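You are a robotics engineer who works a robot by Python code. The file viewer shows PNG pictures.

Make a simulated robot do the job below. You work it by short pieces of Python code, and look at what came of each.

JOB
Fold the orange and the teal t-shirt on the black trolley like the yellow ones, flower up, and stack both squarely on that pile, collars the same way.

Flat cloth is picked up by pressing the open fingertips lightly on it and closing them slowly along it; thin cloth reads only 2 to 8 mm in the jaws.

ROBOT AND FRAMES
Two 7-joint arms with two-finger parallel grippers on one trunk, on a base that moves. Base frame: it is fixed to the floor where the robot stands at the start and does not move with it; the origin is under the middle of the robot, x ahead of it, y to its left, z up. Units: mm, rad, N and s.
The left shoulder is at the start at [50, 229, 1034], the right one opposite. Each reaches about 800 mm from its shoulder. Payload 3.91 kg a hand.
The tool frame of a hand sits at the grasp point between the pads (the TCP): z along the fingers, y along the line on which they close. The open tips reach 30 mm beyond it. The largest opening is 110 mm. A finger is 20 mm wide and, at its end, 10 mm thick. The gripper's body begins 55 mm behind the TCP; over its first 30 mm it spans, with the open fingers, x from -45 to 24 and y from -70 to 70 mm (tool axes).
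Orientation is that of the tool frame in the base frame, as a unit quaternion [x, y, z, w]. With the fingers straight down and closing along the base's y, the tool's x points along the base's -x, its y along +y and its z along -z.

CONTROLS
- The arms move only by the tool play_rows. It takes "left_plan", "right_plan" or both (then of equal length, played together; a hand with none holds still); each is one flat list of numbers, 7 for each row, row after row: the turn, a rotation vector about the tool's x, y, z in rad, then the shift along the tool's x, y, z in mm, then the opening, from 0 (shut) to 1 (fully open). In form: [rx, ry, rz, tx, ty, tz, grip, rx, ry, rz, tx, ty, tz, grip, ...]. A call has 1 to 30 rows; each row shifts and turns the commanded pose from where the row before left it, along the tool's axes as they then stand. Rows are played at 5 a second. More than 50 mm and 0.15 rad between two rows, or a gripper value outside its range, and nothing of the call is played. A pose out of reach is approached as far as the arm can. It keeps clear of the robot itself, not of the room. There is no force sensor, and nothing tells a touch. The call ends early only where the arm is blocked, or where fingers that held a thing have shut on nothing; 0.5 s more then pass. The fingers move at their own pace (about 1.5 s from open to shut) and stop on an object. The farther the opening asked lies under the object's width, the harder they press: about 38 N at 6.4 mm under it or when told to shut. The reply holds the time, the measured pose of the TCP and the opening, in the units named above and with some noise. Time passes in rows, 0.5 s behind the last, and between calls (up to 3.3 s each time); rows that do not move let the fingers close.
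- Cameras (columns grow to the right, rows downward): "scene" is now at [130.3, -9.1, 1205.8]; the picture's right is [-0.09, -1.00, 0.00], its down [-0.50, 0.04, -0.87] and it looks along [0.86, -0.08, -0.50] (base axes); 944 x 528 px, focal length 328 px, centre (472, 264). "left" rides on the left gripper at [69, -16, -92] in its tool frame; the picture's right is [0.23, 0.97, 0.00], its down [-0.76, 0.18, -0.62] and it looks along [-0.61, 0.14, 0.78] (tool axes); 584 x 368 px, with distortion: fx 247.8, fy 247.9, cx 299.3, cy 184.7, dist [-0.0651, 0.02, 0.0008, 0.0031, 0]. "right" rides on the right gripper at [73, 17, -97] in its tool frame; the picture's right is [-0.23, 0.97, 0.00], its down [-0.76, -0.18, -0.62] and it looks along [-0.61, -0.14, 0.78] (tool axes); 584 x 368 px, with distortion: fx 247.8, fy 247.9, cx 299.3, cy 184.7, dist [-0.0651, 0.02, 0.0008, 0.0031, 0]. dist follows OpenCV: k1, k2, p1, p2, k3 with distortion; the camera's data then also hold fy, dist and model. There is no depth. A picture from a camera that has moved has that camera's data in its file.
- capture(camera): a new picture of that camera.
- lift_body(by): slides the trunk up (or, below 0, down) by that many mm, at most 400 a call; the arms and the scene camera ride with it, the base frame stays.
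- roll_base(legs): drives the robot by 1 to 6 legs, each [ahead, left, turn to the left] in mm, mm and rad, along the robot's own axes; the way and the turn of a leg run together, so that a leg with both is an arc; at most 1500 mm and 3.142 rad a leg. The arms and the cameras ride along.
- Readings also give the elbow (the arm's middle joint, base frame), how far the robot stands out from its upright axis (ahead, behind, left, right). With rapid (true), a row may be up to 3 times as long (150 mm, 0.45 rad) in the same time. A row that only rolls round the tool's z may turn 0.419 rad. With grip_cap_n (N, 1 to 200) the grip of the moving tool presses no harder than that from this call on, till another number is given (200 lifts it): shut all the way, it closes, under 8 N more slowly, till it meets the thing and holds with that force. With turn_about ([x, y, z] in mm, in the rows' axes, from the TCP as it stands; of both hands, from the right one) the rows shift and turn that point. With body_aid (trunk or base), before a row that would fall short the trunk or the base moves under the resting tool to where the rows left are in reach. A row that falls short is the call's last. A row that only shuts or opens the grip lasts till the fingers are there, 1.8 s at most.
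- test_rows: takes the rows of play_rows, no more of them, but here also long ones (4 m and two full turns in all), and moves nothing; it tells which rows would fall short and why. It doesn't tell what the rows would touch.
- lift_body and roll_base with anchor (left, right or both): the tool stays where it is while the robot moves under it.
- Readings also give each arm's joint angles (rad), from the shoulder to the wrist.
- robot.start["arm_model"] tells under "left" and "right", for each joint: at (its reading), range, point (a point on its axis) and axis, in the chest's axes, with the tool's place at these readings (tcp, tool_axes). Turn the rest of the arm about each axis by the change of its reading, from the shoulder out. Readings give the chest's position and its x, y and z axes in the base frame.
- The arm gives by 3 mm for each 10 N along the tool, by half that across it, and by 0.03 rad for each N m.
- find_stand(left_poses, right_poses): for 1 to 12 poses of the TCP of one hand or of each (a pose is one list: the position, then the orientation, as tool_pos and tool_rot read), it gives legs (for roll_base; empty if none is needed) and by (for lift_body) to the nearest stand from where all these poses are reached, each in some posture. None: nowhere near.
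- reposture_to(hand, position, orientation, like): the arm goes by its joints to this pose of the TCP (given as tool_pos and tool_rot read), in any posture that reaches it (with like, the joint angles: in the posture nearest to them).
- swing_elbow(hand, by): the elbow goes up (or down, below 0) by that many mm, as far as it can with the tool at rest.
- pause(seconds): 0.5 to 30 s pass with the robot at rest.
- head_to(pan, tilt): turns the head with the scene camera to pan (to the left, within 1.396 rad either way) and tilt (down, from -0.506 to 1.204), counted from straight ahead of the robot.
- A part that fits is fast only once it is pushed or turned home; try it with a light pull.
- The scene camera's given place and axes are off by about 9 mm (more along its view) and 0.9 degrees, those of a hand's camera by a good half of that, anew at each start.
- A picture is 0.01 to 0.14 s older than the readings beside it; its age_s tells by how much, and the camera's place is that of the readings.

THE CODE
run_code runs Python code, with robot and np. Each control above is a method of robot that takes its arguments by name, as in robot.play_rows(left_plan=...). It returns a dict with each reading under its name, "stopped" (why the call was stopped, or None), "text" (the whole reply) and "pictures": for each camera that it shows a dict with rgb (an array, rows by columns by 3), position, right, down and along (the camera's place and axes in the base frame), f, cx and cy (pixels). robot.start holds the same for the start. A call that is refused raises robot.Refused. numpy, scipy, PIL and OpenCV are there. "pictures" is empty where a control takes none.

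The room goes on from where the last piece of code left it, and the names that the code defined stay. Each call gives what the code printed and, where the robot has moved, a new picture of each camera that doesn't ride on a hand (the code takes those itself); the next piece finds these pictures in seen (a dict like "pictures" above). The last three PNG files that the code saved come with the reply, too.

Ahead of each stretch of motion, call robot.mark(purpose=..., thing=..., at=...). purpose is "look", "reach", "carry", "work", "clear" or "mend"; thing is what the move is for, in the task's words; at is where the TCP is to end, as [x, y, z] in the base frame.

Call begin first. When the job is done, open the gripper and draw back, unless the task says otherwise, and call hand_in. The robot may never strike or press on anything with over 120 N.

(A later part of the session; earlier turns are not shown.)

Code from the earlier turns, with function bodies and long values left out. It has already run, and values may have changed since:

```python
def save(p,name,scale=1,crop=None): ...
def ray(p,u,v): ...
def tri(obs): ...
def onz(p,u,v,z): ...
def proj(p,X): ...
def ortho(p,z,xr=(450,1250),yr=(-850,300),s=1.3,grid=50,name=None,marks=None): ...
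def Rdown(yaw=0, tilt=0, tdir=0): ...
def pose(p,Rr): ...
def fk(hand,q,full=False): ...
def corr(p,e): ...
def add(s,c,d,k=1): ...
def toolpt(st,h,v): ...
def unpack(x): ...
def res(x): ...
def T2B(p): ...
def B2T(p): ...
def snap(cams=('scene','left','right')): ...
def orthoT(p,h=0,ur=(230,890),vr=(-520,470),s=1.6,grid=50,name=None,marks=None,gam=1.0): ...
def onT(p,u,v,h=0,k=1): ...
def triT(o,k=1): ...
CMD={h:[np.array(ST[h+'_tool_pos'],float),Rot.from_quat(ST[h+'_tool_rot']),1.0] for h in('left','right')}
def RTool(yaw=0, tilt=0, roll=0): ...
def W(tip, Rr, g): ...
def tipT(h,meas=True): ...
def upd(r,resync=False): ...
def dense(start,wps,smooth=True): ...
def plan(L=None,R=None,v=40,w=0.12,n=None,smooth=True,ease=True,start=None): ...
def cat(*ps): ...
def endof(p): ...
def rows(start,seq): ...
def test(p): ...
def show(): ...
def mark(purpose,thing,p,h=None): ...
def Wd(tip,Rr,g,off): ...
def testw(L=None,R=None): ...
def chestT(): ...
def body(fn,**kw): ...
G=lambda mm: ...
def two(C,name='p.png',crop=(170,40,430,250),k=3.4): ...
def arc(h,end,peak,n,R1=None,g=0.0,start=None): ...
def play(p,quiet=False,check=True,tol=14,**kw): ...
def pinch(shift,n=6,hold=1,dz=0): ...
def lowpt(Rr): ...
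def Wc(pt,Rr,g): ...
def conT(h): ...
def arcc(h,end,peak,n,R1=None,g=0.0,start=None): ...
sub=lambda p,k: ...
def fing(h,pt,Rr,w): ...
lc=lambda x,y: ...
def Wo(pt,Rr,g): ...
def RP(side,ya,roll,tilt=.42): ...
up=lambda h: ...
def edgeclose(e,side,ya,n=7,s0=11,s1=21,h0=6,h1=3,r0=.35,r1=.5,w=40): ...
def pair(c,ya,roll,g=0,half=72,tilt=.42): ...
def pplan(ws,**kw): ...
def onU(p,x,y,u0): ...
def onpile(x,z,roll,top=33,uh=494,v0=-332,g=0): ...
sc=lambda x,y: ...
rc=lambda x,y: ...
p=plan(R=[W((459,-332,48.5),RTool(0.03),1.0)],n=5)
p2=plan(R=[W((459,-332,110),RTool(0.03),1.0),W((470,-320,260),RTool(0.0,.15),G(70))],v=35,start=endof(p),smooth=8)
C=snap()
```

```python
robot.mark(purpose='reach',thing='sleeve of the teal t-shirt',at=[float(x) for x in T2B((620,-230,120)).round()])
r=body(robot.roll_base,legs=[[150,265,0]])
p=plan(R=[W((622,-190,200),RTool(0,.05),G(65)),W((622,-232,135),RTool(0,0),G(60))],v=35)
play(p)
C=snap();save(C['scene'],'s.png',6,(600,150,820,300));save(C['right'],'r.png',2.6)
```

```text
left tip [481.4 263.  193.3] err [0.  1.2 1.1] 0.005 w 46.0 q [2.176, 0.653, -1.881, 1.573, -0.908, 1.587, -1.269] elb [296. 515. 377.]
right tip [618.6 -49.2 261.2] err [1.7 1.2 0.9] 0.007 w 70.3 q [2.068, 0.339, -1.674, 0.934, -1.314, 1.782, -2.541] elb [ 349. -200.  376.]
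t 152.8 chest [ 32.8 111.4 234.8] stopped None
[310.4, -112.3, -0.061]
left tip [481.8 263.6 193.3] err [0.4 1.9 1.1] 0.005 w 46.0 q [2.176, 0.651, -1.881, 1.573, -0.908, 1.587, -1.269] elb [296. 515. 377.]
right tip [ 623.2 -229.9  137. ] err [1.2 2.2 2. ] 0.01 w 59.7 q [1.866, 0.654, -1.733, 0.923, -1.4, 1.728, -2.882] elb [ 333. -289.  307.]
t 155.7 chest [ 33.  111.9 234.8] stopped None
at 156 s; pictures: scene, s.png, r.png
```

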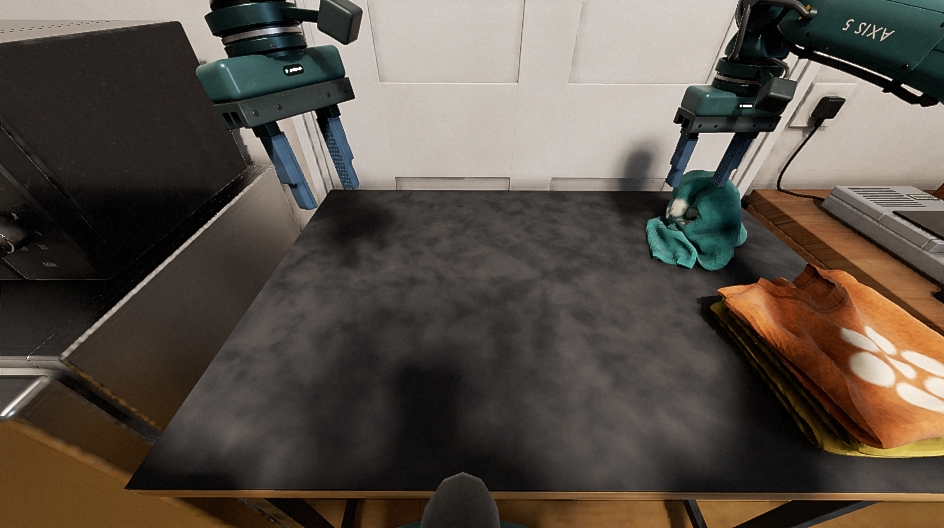

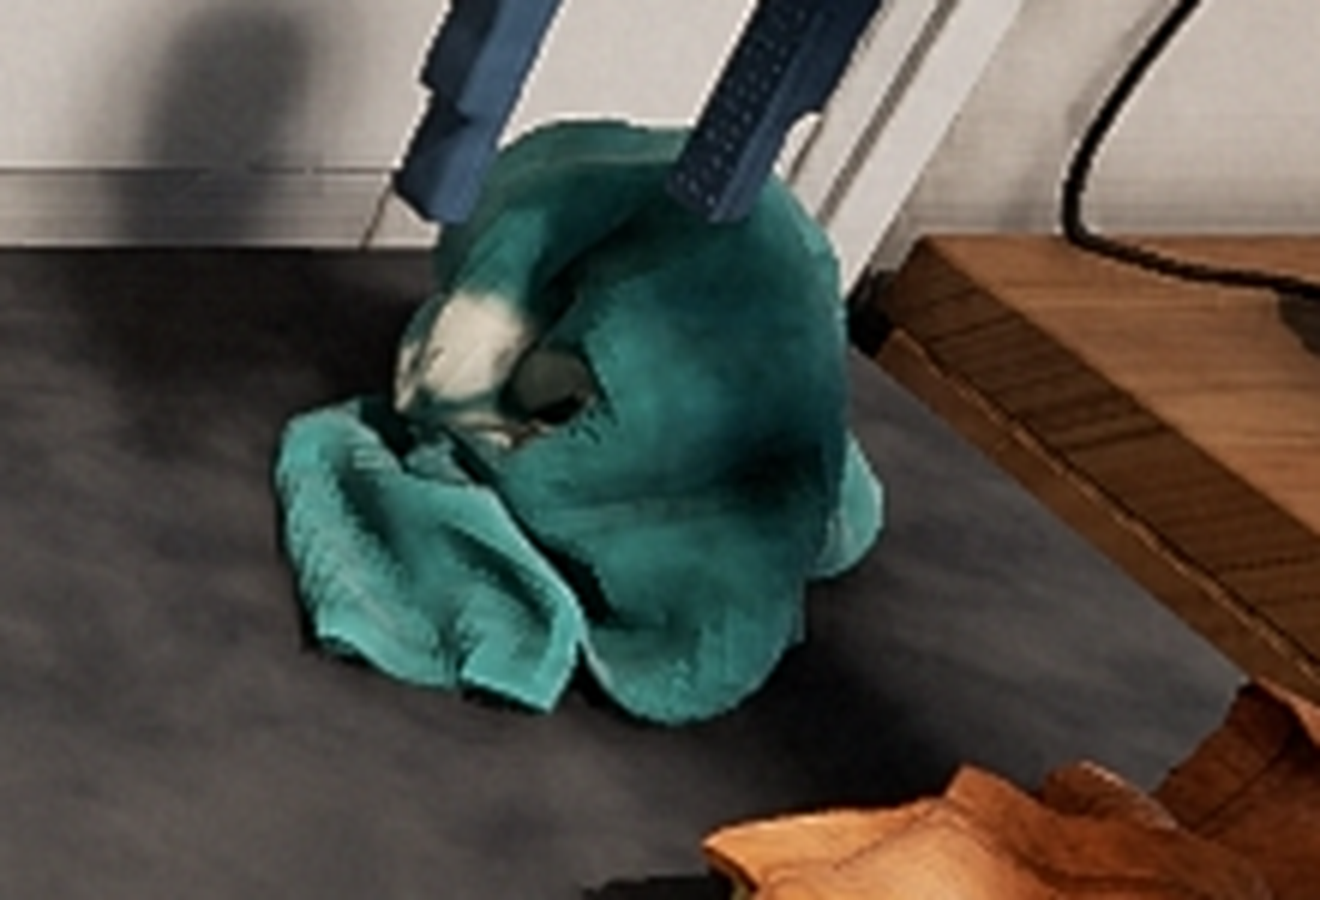

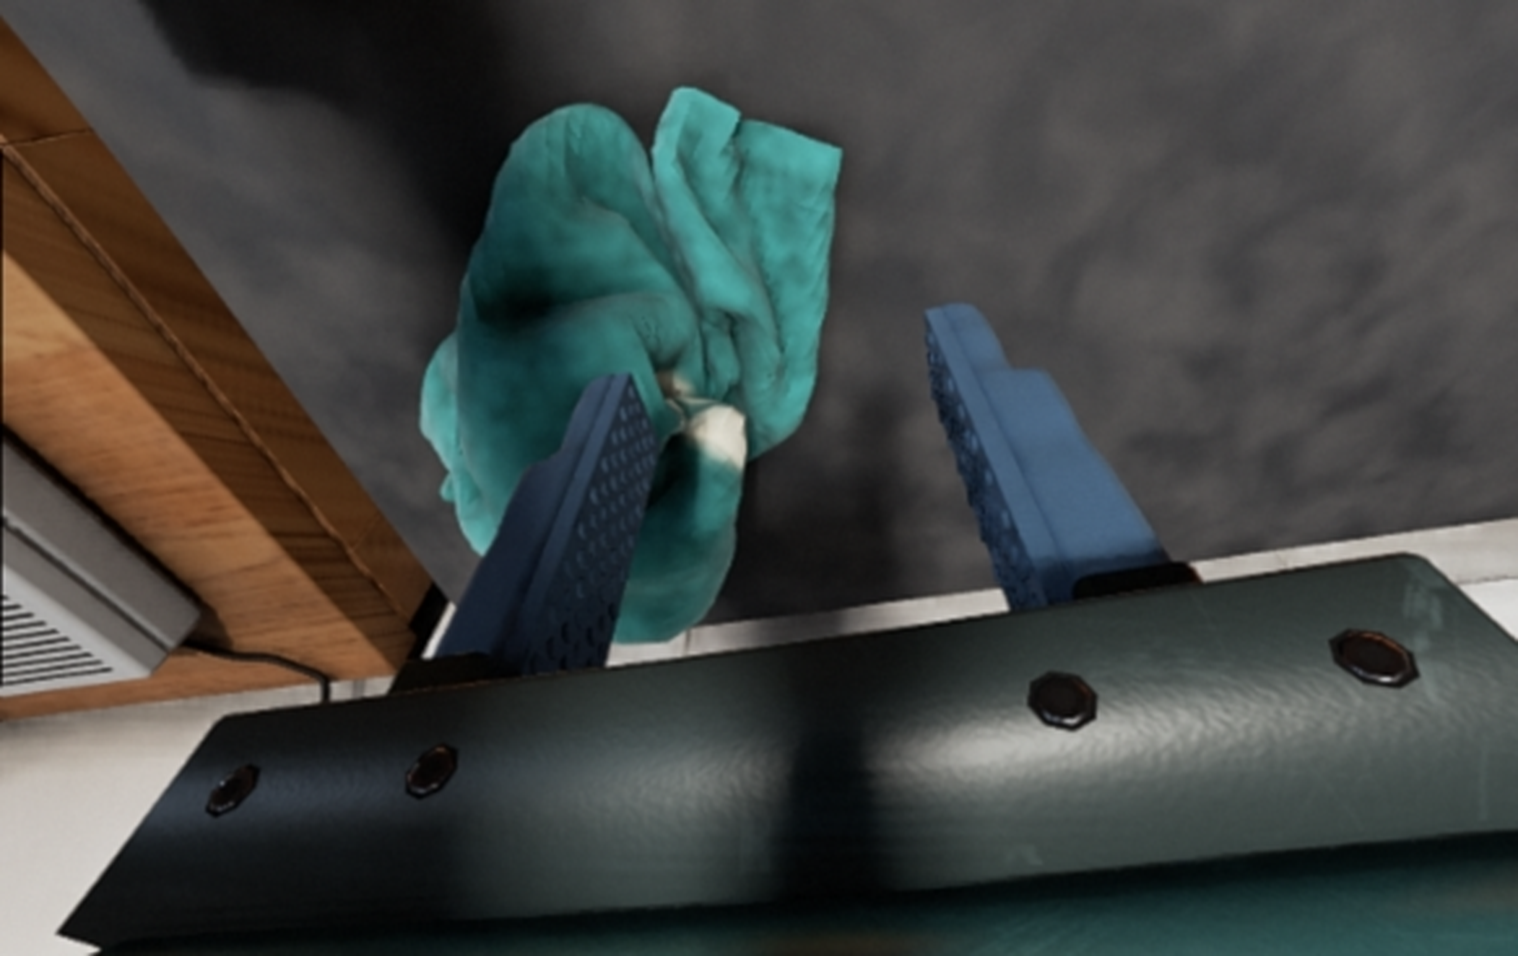

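```python
sc=lambda x,y:(C['scene'],600+x/6,150+y/6)
rc=lambda x,y:(C['right'],x/2.6,y/2.6)
print(triT([sc(320,637),rc(841,150)]),triT([sc(550,712),rc(685,88)]),triT([sc(465,678),rc(740,113)]))
Rg=RTool(-0.35,0)
p=plan(R=[W((616,-228,70),Rg,G(50)),W((616,-228,1),Rg,G(50))],v=24,smooth=6)
mark('reach','sleeve of the teal t-shirt',p,'right')
play(p)
C=snap(['right']);a=C['right']
p=pinch({'right':(0,0)},n=7,hold=2)
play(p)
C=snap(['right']);two({'left':a,'right':C['right']},'q.png')
```

```text
(array([ 608.8, -206.6,    8.4]), [0.4, 0.4]) (array([ 577.6, -256.2,    8.1]), [1.2, 1.2]) (array([ 589.5, -238.8,    9.7]), [0.0, 0.0])
left tip [481.4 263.9 193.6] err [-0.   2.1  1.4] 0.005 w 46.0 q [2.176, 0.651, -1.881, 1.573, -0.908, 1.587, -1.269] elb [296. 515. 377.]
right tip [ 617.8 -226.3    5.4] err [1.7 2.  4.4] 0.013 w 50.2 q [1.676, 0.721, -1.813, 1.073, -1.426, 1.461, -2.457] elb [ 330. -306.  256.]
t 157.7 chest [ 32.7 112.  234.7] stopped None
left tip [481.4 263.8 193.5] err [-0.   2.   1.3] 0.005 w 46.0 q [2.176, 0.651, -1.881, 1.573, -0.908, 1.587, -1.269] elb [296. 515. 377.]
right tip [ 617.7 -226.4    5.8] err [1.8 1.7 3.7] 0.009 w 3.0 q [1.676, 0.721, -1.81, 1.068, -1.422, 1.464, -2.463] elb [ 330. -306.  256.]
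t 161.3 chest [ 32.8 111.9 234.5] stopped None
at 161 s; pictures: scene, q.png
```

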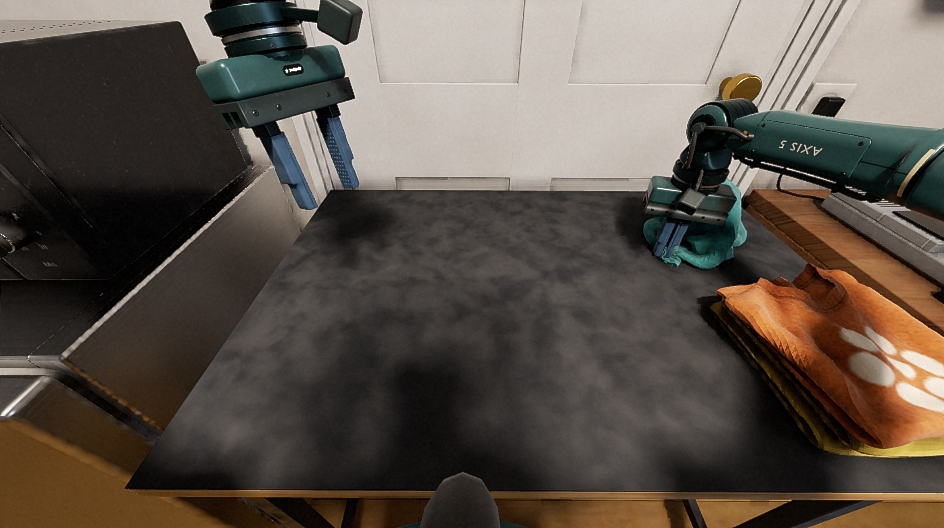

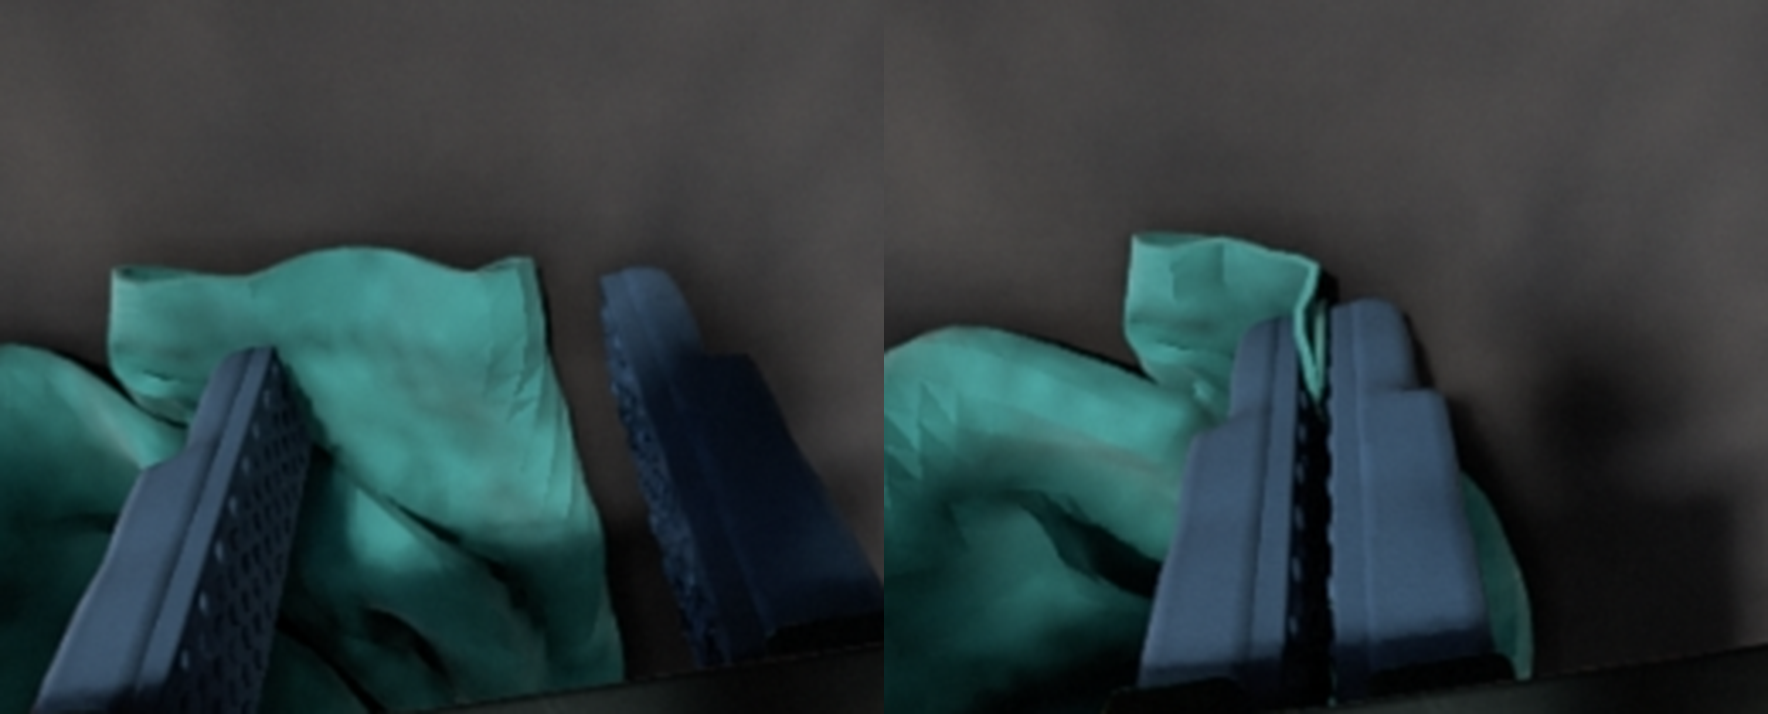

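```python
p=plan(R=[W((635,-215,90),RTool(-0.3,.1),0),W((645,-140,260),RTool(-.1,.5),0),W((600,20,420),RTool(0.2,.9),0)],L=[W((440,330,170),RTool(0.5,.1),G(60)),W((400,380,120),RTool(0.0,.3),G(70)),W((400,390,60),RTool(-0.3,.6),G(70))],v=32)
mark('work','shake out the teal t-shirt',p,'right')
play(p)
robot.mark(purpose='work',thing='shake out the teal t-shirt',at=[float(x) for x in (CMD['right'][0]+[0,0,210]).round()])
r=body(robot.lift_body,by=210)
C=snap();save(C['scene'],'s.png',3,(350,0,750,400));save(C['left'],'l.png',2);save(C['right'],'r.png',2)
```

```text
Traceback (most recent call last):
  File "code68", line 4, in <module>
    play(p)
    ~~~~^^^
  File "code20", line 9, in play
    if 'fall short' in t: raise RuntimeError('not played (from row %d): '%i+t)
                          ^^^^^^^^^^^^^^^^^^^^^^^^^^^^^^^^^^^^^^^^^^^^^^^^^^^^
RuntimeError: not played (from row 0): left hand would fall short: row 17, 18 (row 17: joint 4 at its end (1 is at the shoulder); short by 5.0 mm and 0.035 rad; the last pose is in reach with the trunk moved by -100.0 mm; with body_aid the robot looks for a place from which the rows are in reach)
at 161 s; pictures: scene
```

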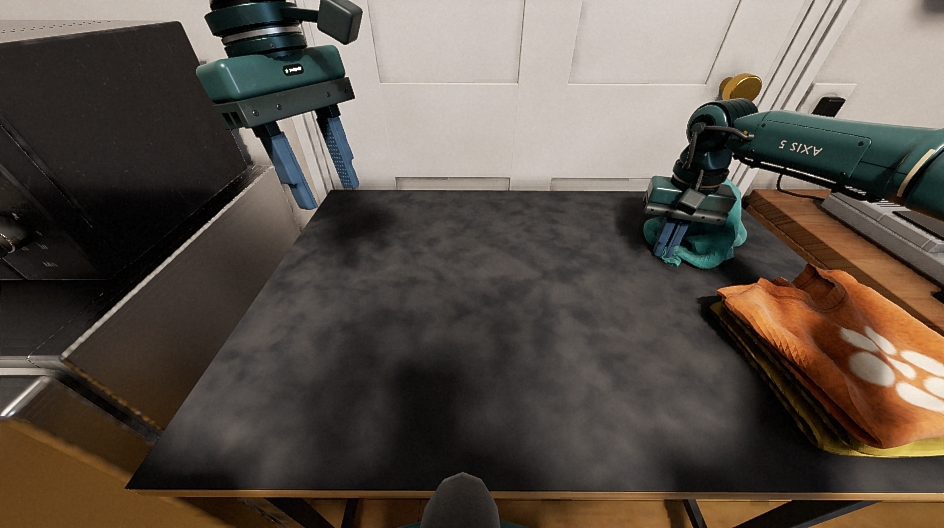

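```python
p=plan(R=[W((635,-215,90),RTool(-0.3,.1),0),W((645,-140,260),RTool(-.1,.5),0),W((600,20,420),RTool(0.0,.9),0)],v=32)
mark('work','shake out the teal t-shirt',p,'right')
play(p)
robot.mark(purpose='work',thing='shake out the teal t-shirt',at=[float(x) for x in (CMD['right'][0]+[0,0,210]).round()])
r=body(robot.lift_body,by=210)
C=snap();save(C['scene'],'s.png',3,(350,0,750,400));save(C['right'],'r.png',2)
```

```text
left tip [481.8 263.5 193.3] err [0.4 1.7 1.1] 0.004 w 46.0 q [2.178, 0.651, -1.881, 1.573, -0.906, 1.587, -1.269] elb [296. 515. 376.]
right tip [601.6  22.4 420.6] err [1.7 2.4 0.7] 0.006 w 3.0 q [2.332, 0.403, -1.585, 1.395, -1.686, 1.485, -2.145] elb [ 297. -218.  436.]
t 165.5 chest [ 33.  111.7 234.1] stopped None
left tip [482.2 263.6 402.3] err [ 0.7  1.7 -0.8] 0.005 w 46.0 q [2.173, 0.651, -1.881, 1.573, -0.909, 1.585, -1.269] elb [297. 515. 586.]
right tip [601.6  22.7 629.9] err [ 1.4  2.5 -1. ] 0.007 w 3.0 q [2.337, 0.405, -1.595, 1.4, -1.679, 1.478, -2.142] elb [ 296. -220.  648.]
t 169.0 chest [ 33.2 111.8 445.1] stopped None
[310.6, -112.0, -0.061]
at 169 s; pictures: scene, s.png, r.png
```

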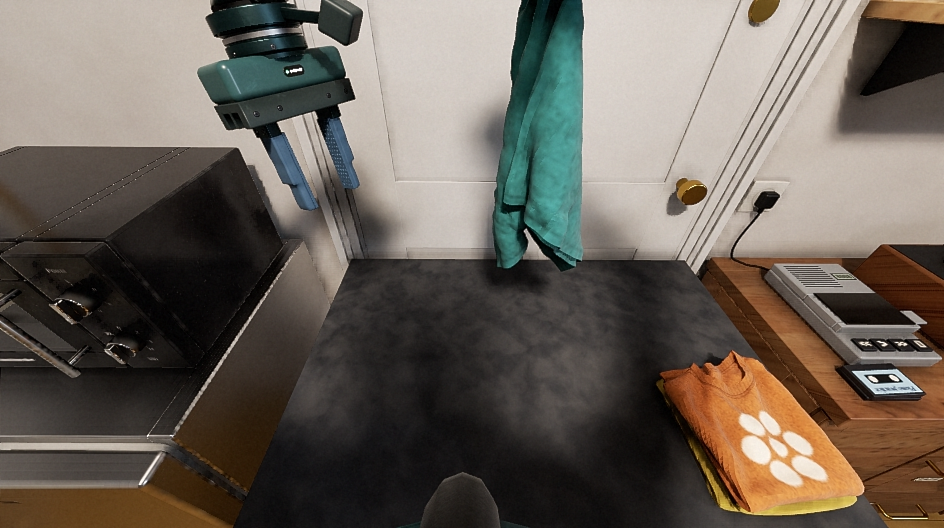

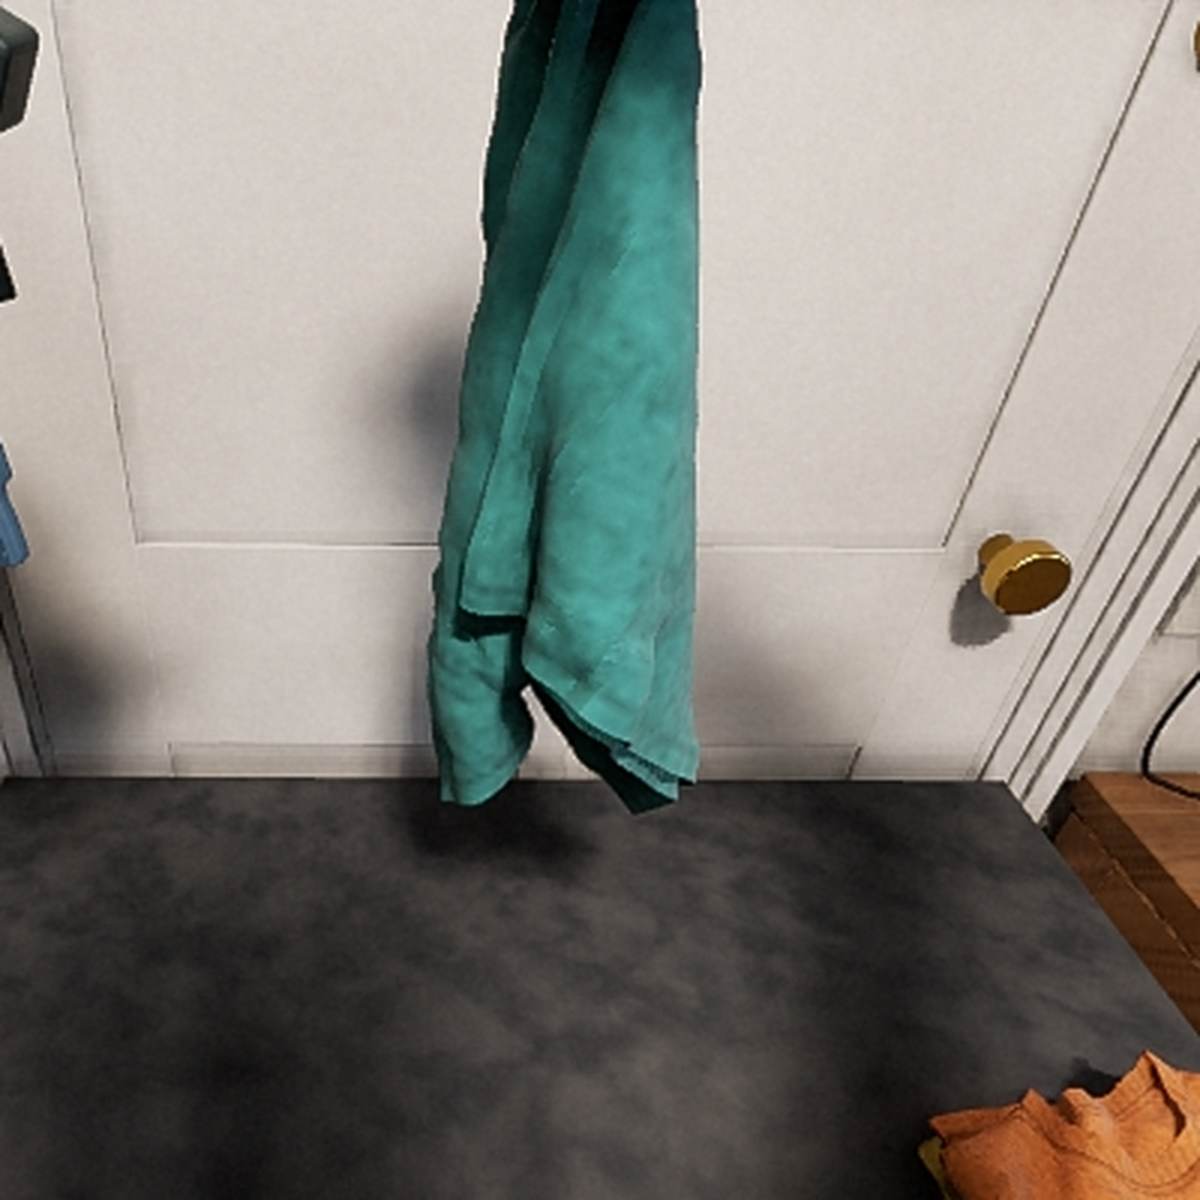

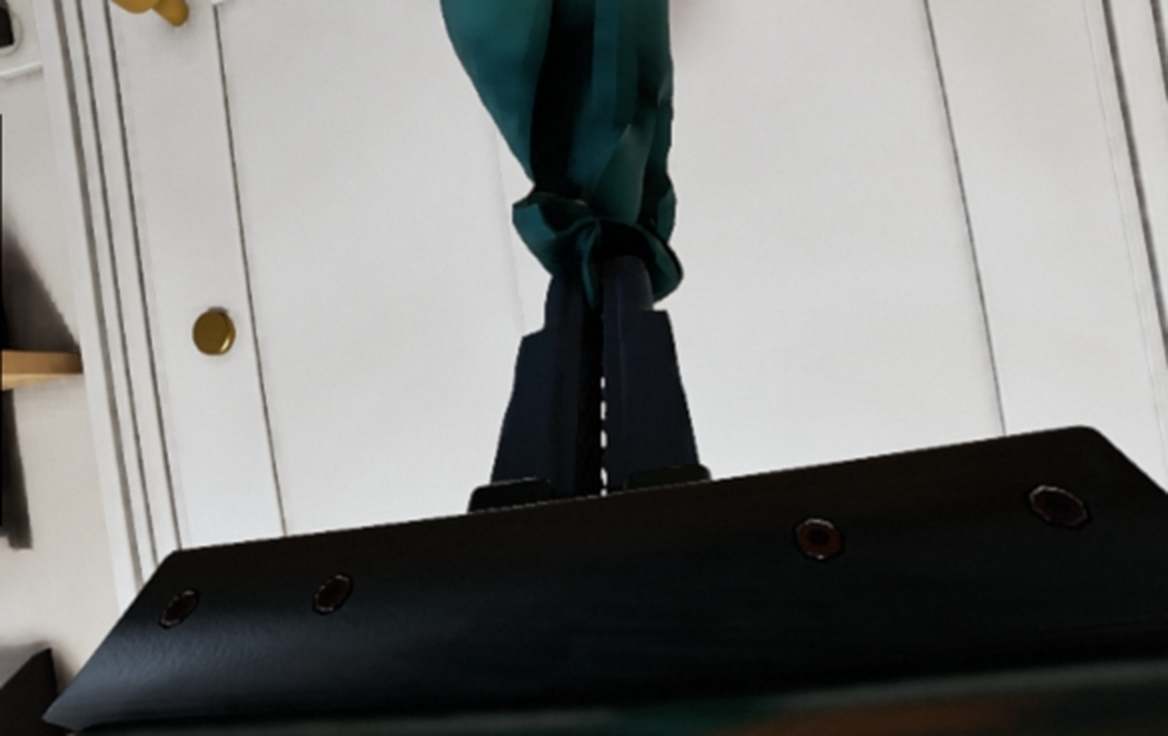

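```python
for u0 in(550,575,600): print(u0,[onU(C['scene'],350+x/3,y/3,u0) for x,y in[(460,608),(525,615),(445,800),(635,812),(697,780)]])
Rl=RTool(1.57+.15,-1.15)
p=plan(L=[W((520,240,320),RTool(1.4,-.7),G(50)),W((560,165,235),Rl,G(50))],v=35,w=.13)
mark('reach','hem corner of the teal t-shirt',p,'left')
play(p)
C=snap();save(C['scene'],'s.png',5,(420,100,660,300));save(C['left'],'l.png',2.6)
```

```text
550 [array([550. ,  69.2, 357.1]), array([550. ,  39.9, 353.8]), array([550. ,  69.4, 244.1]), array([550. , -30.7, 236.4]), array([550. , -58.3, 258.4])]
575 [array([575. ,  66.5, 342.8]), array([575. ,  35.3, 339.2]), array([575. ,  66.7, 222.4]), array([575. , -39.9, 214.2]), array([575. , -69.3, 237.7])]
600 [array([600. ,  63.8, 328.4]), array([600. ,  30.7, 324.6]), array([600. ,  64. , 200.7]), array([600. , -49.1, 192.1]), array([600. , -80.2, 216.9])]
left tip [560.9 166.  235.2] err [0.9 1.  0.2] 0.002 w 48.6 q [1.395, 0.799, -1.689, 1.546, -0.494, 0.641, -1.419] elb [307. 551. 401.]
right tip [601.5  22.7 630.3] err [ 1.3  2.5 -0.6] 0.007 w 3.0 q [2.339, 0.401, -1.593, 1.395, -1.677, 1.48, -2.145] elb [ 296. -219.  647.]
t 172.0 chest [ 33.1 111.8 443.8] stopped None
at 172 s; pictures: scene, s.png, l.png
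```

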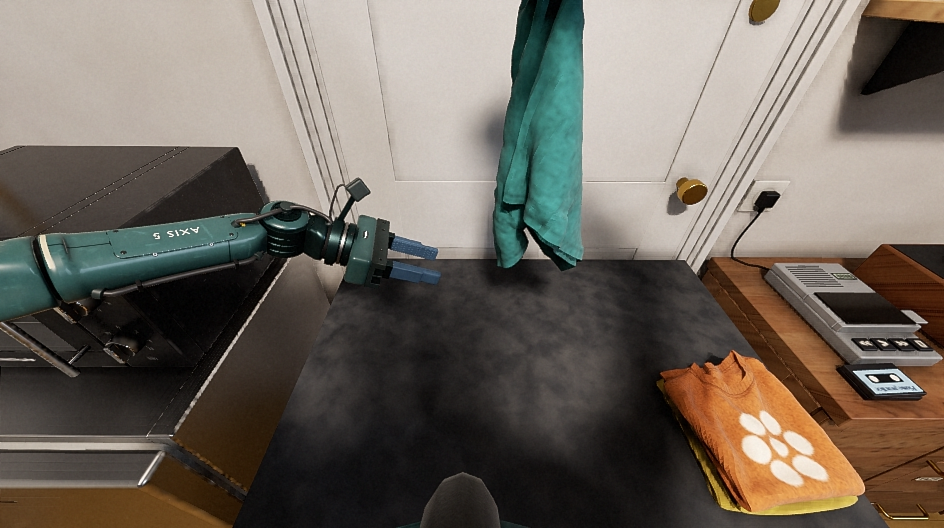

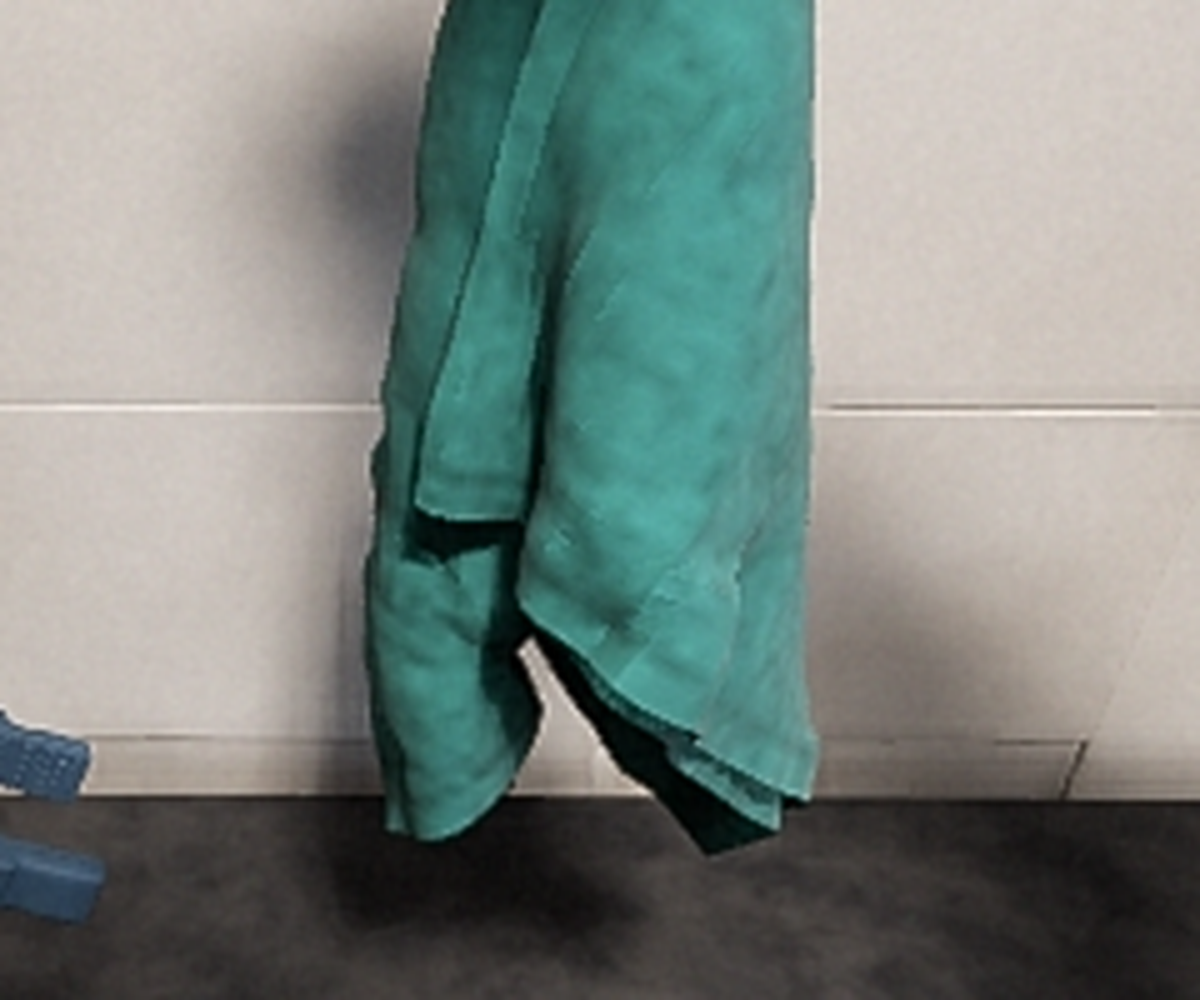

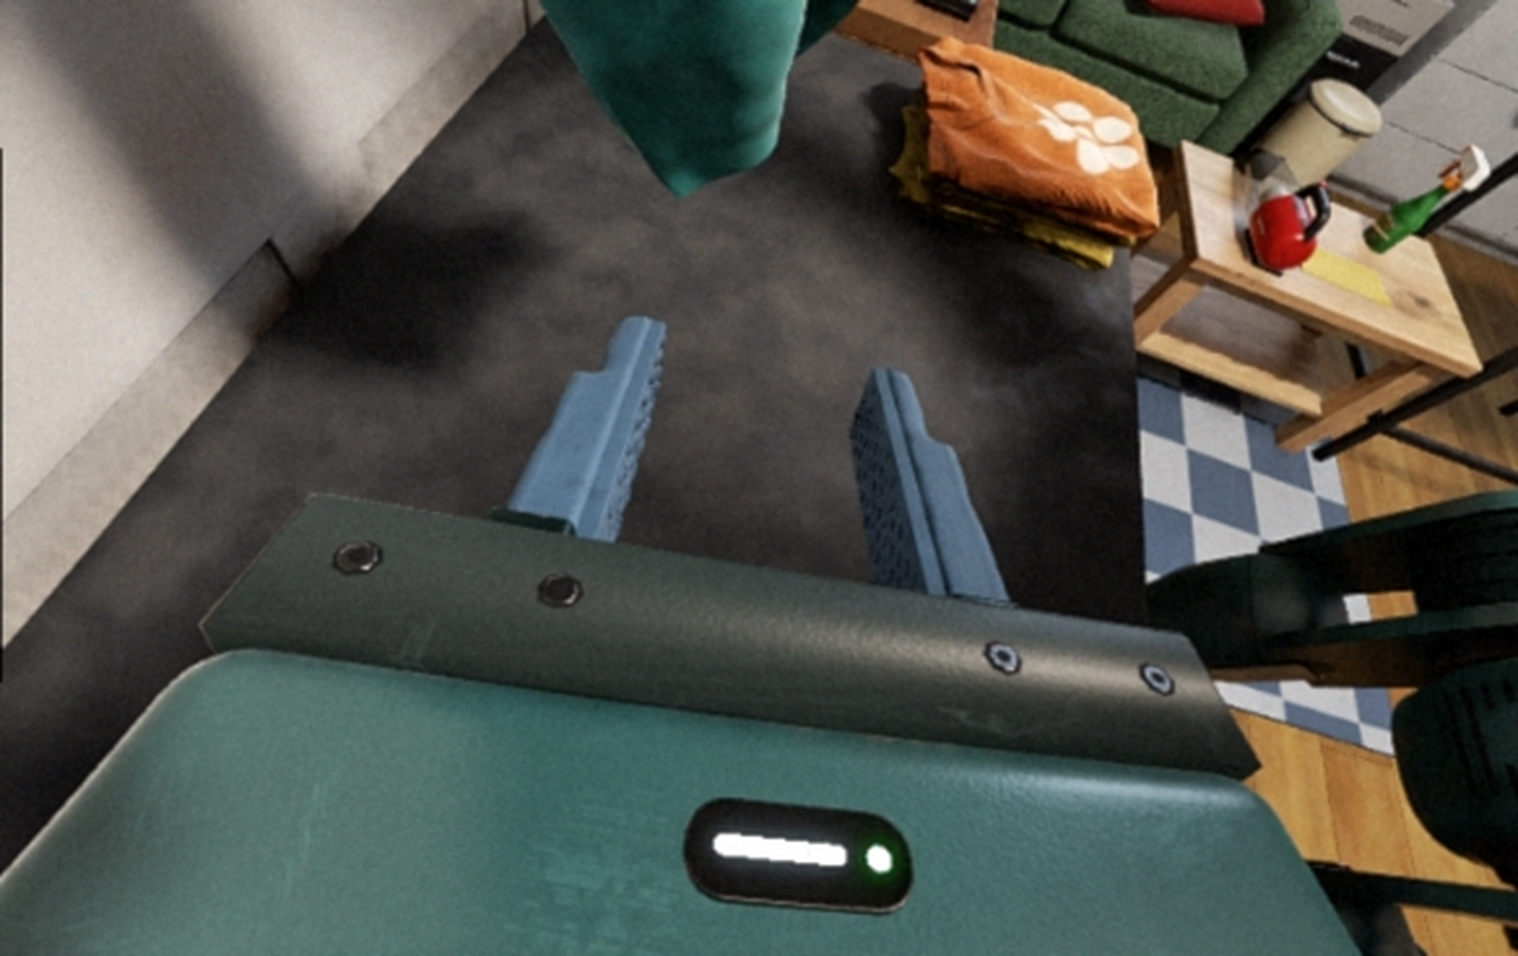

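```python
p=plan(L=[W((552,140,365),RTool(1.57+.15,-1.3),G(44))],v=35)
mark('reach','hem corner of the teal t-shirt',p,'left')
play(p)
C=snap();save(C['scene'],'s.png',5,(420,100,660,300));save(C['left'],'l.png',2.6)
```

```text
left tip [552.8 141.9 366. ] err [0.6 1.9 0.9] 0.006 w 46.0 q [1.559, 0.836, -1.611, 1.672, -0.414, 0.618, -1.269] elb [303. 559. 439.]
right tip [601.4  22.7 630.4] err [ 1.2  2.5 -0.5] 0.007 w 3.0 q [2.34, 0.401, -1.593, 1.391, -1.677, 1.482, -2.147] elb [ 296. -218.  646.]
t 173.7 chest [ 33.2 111.7 442.5] stopped None
at 174 s; pictures: scene, s.png, l.png
```

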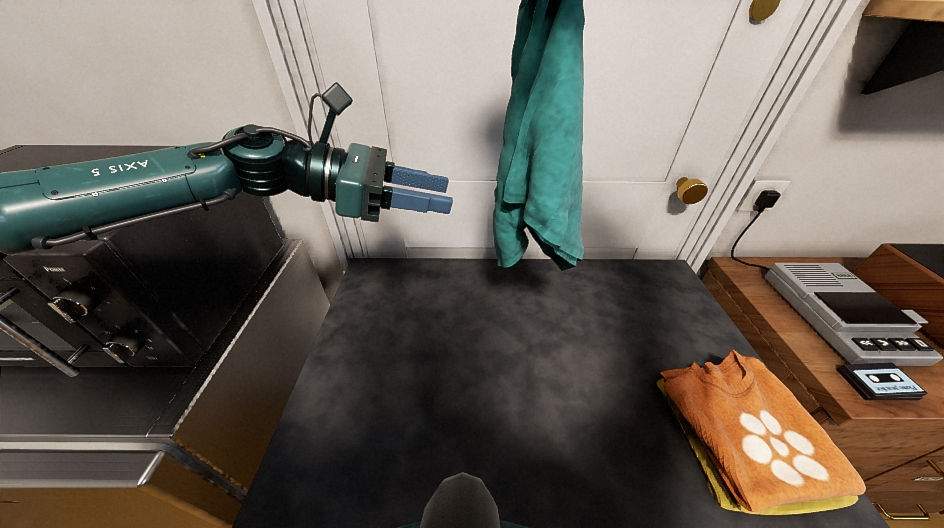

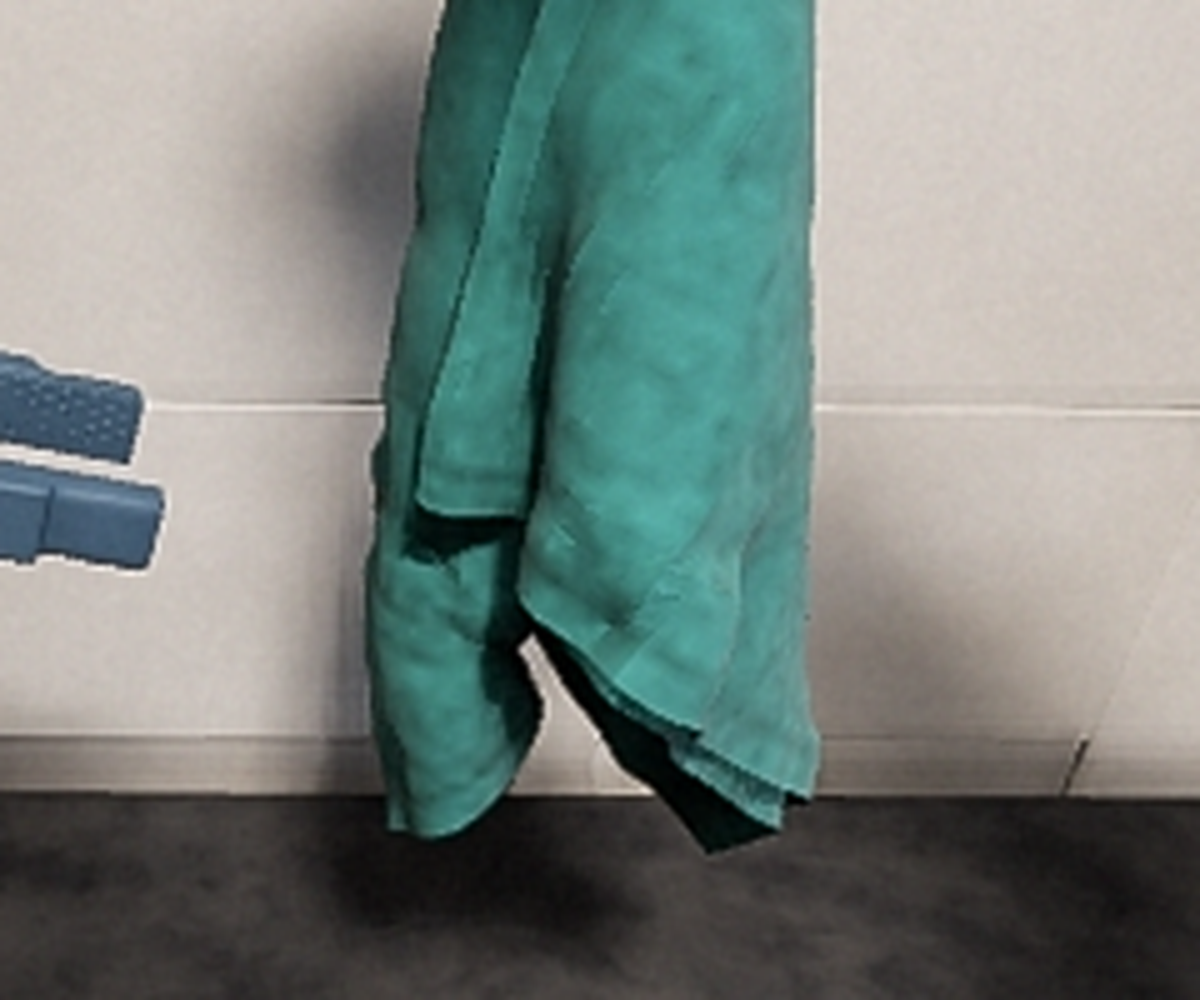

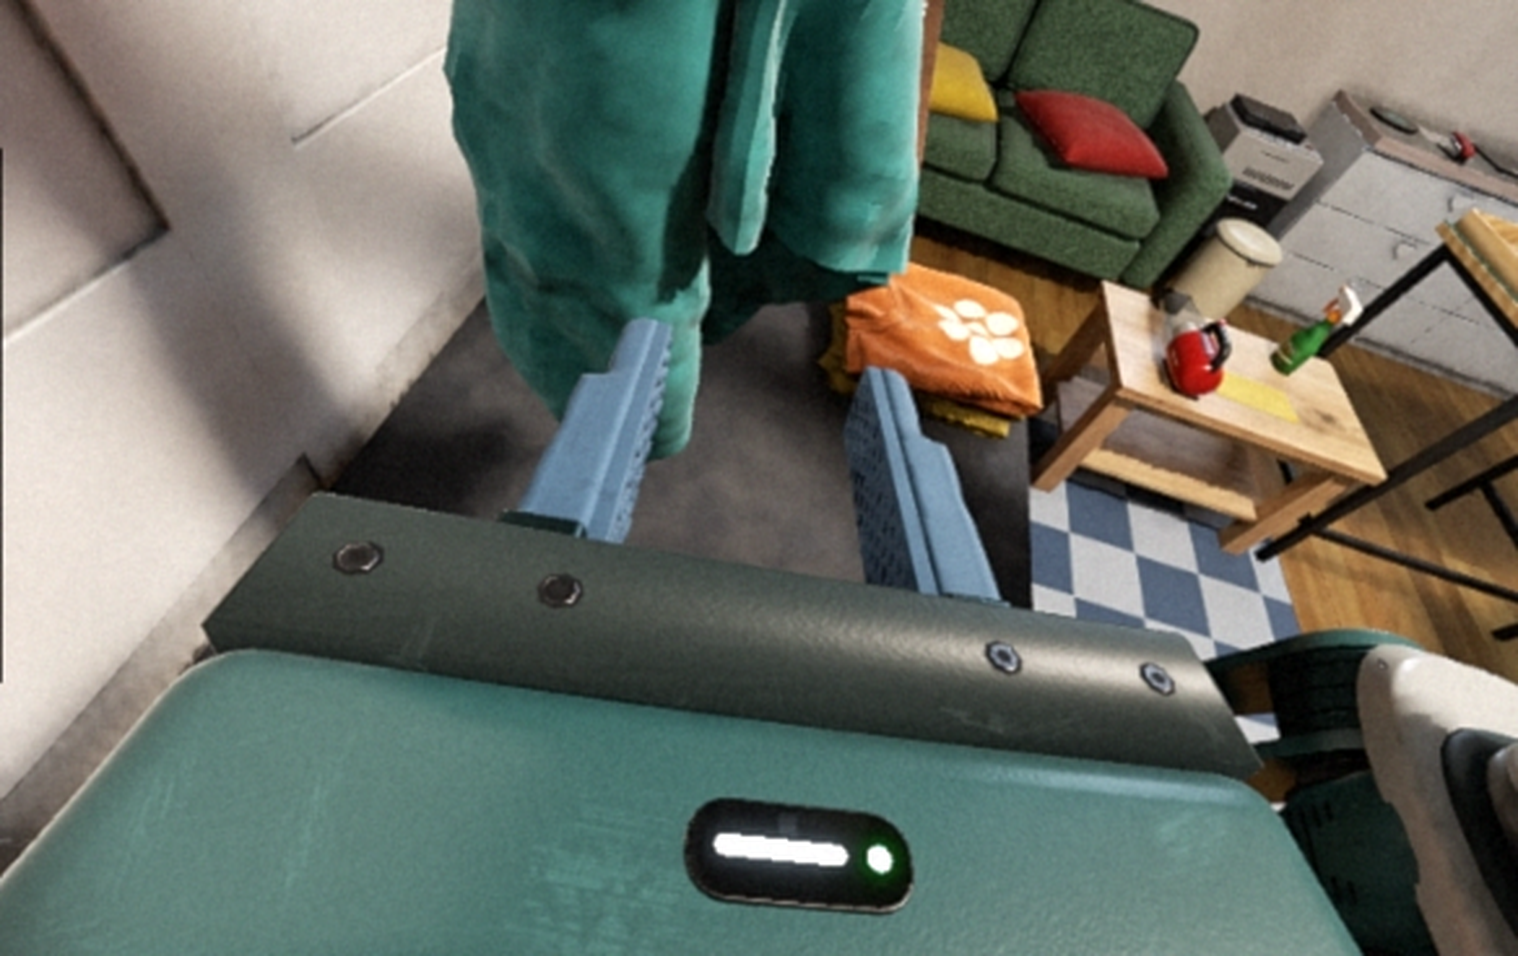

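```python
sc=lambda x,y:(C['scene'],420+x/5,100+y/5)
lc=lambda x,y:(C['left'],x/2.6,y/2.6)
for l in[(745,255),(725,245),(760,245)]: print(triT([sc(418,503),lc(*l)]))
print('edge 50 higher',[triT([sc(440,350),lc(*l)]) for l in[(765,130),(770,80),(775,40)]])
print('lobe behind (silhouette)',[onU(C['left'],x/2.6,y/2.6,u0) for x,y in[(705,250)] for u0 in(585,595,605)])
```

```text
(array([573.4,  66.1, 345.1]), [0.7, 0.7])
(array([580.4,  64.5, 343.2]), [2.7, 2.7])
(array([568.7,  66.1, 349.1]), [2.0, 2.0])
edge 50 higher [(array([576.3,  63.6, 388. ]), [0.7, 0.7]), (array([576.2,  62. , 394.7]), [5.7, 5.7]), (array([575.4,  61.4, 400.2]), [10.4, 10.4])]
lobe behind (silhouette) [array([585. ,  79. , 351.9]), array([595. ,  25.5, 314.1]), array([605. , -27.9, 276.3])]
at 174 s; pictures: none, as the robot has not moved
```

```python
Rl=RTool(1.57+.12,-1.3)
p=plan(L=[W((566,100,366),Rl,G(32)),W((575,42,355),Rl,G(32))],v=20,smooth=8)
mark('reach','hem corner of the teal t-shirt',p,'left')
play(p)
C=snap(['left']);a=C['left']
p=pinch({'left':(0,0)},n=4,hold=2)
play(p)
C=snap();two({'left':a,'right':C['left']},'q.png');save(C['scene'],'s.png',5,(420,100,660,300))
```

```text
left tip [575.6  43.4 355.8] err [0.5 1.4 0.7] 0.006 w 32.7 q [1.545, 0.538, -1.63, 1.484, -0.415, 0.536, -1.258] elb [357. 484. 436.]
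right tip [601.5  22.7 630.3] err [ 1.3  2.5 -0.6] 0.007 w 3.0 q [2.339, 0.403, -1.595, 1.398, -1.679, 1.48, -2.143] elb [ 296. -219.  647.]
t 176.0 chest [ 33.2 111.8 444.5] stopped None
left tip [575.9  43.5 356.9] err [0.8 1.6 1.1] 0.006 w 2.3 q [1.548, 0.536, -1.63, 1.482, -0.415, 0.538, -1.257] elb [357. 484. 437.]
right tip [601.5  22.7 630.3] err [ 1.3  2.5 -0.6] 0.007 w 3.0 q [2.339, 0.403, -1.595, 1.398, -1.679, 1.48, -2.143] elb [ 296. -219.  647.]
t 178.7 chest [ 33.2 111.8 444.5] stopped None
at 179 s; pictures: scene, q.png, s.png
```

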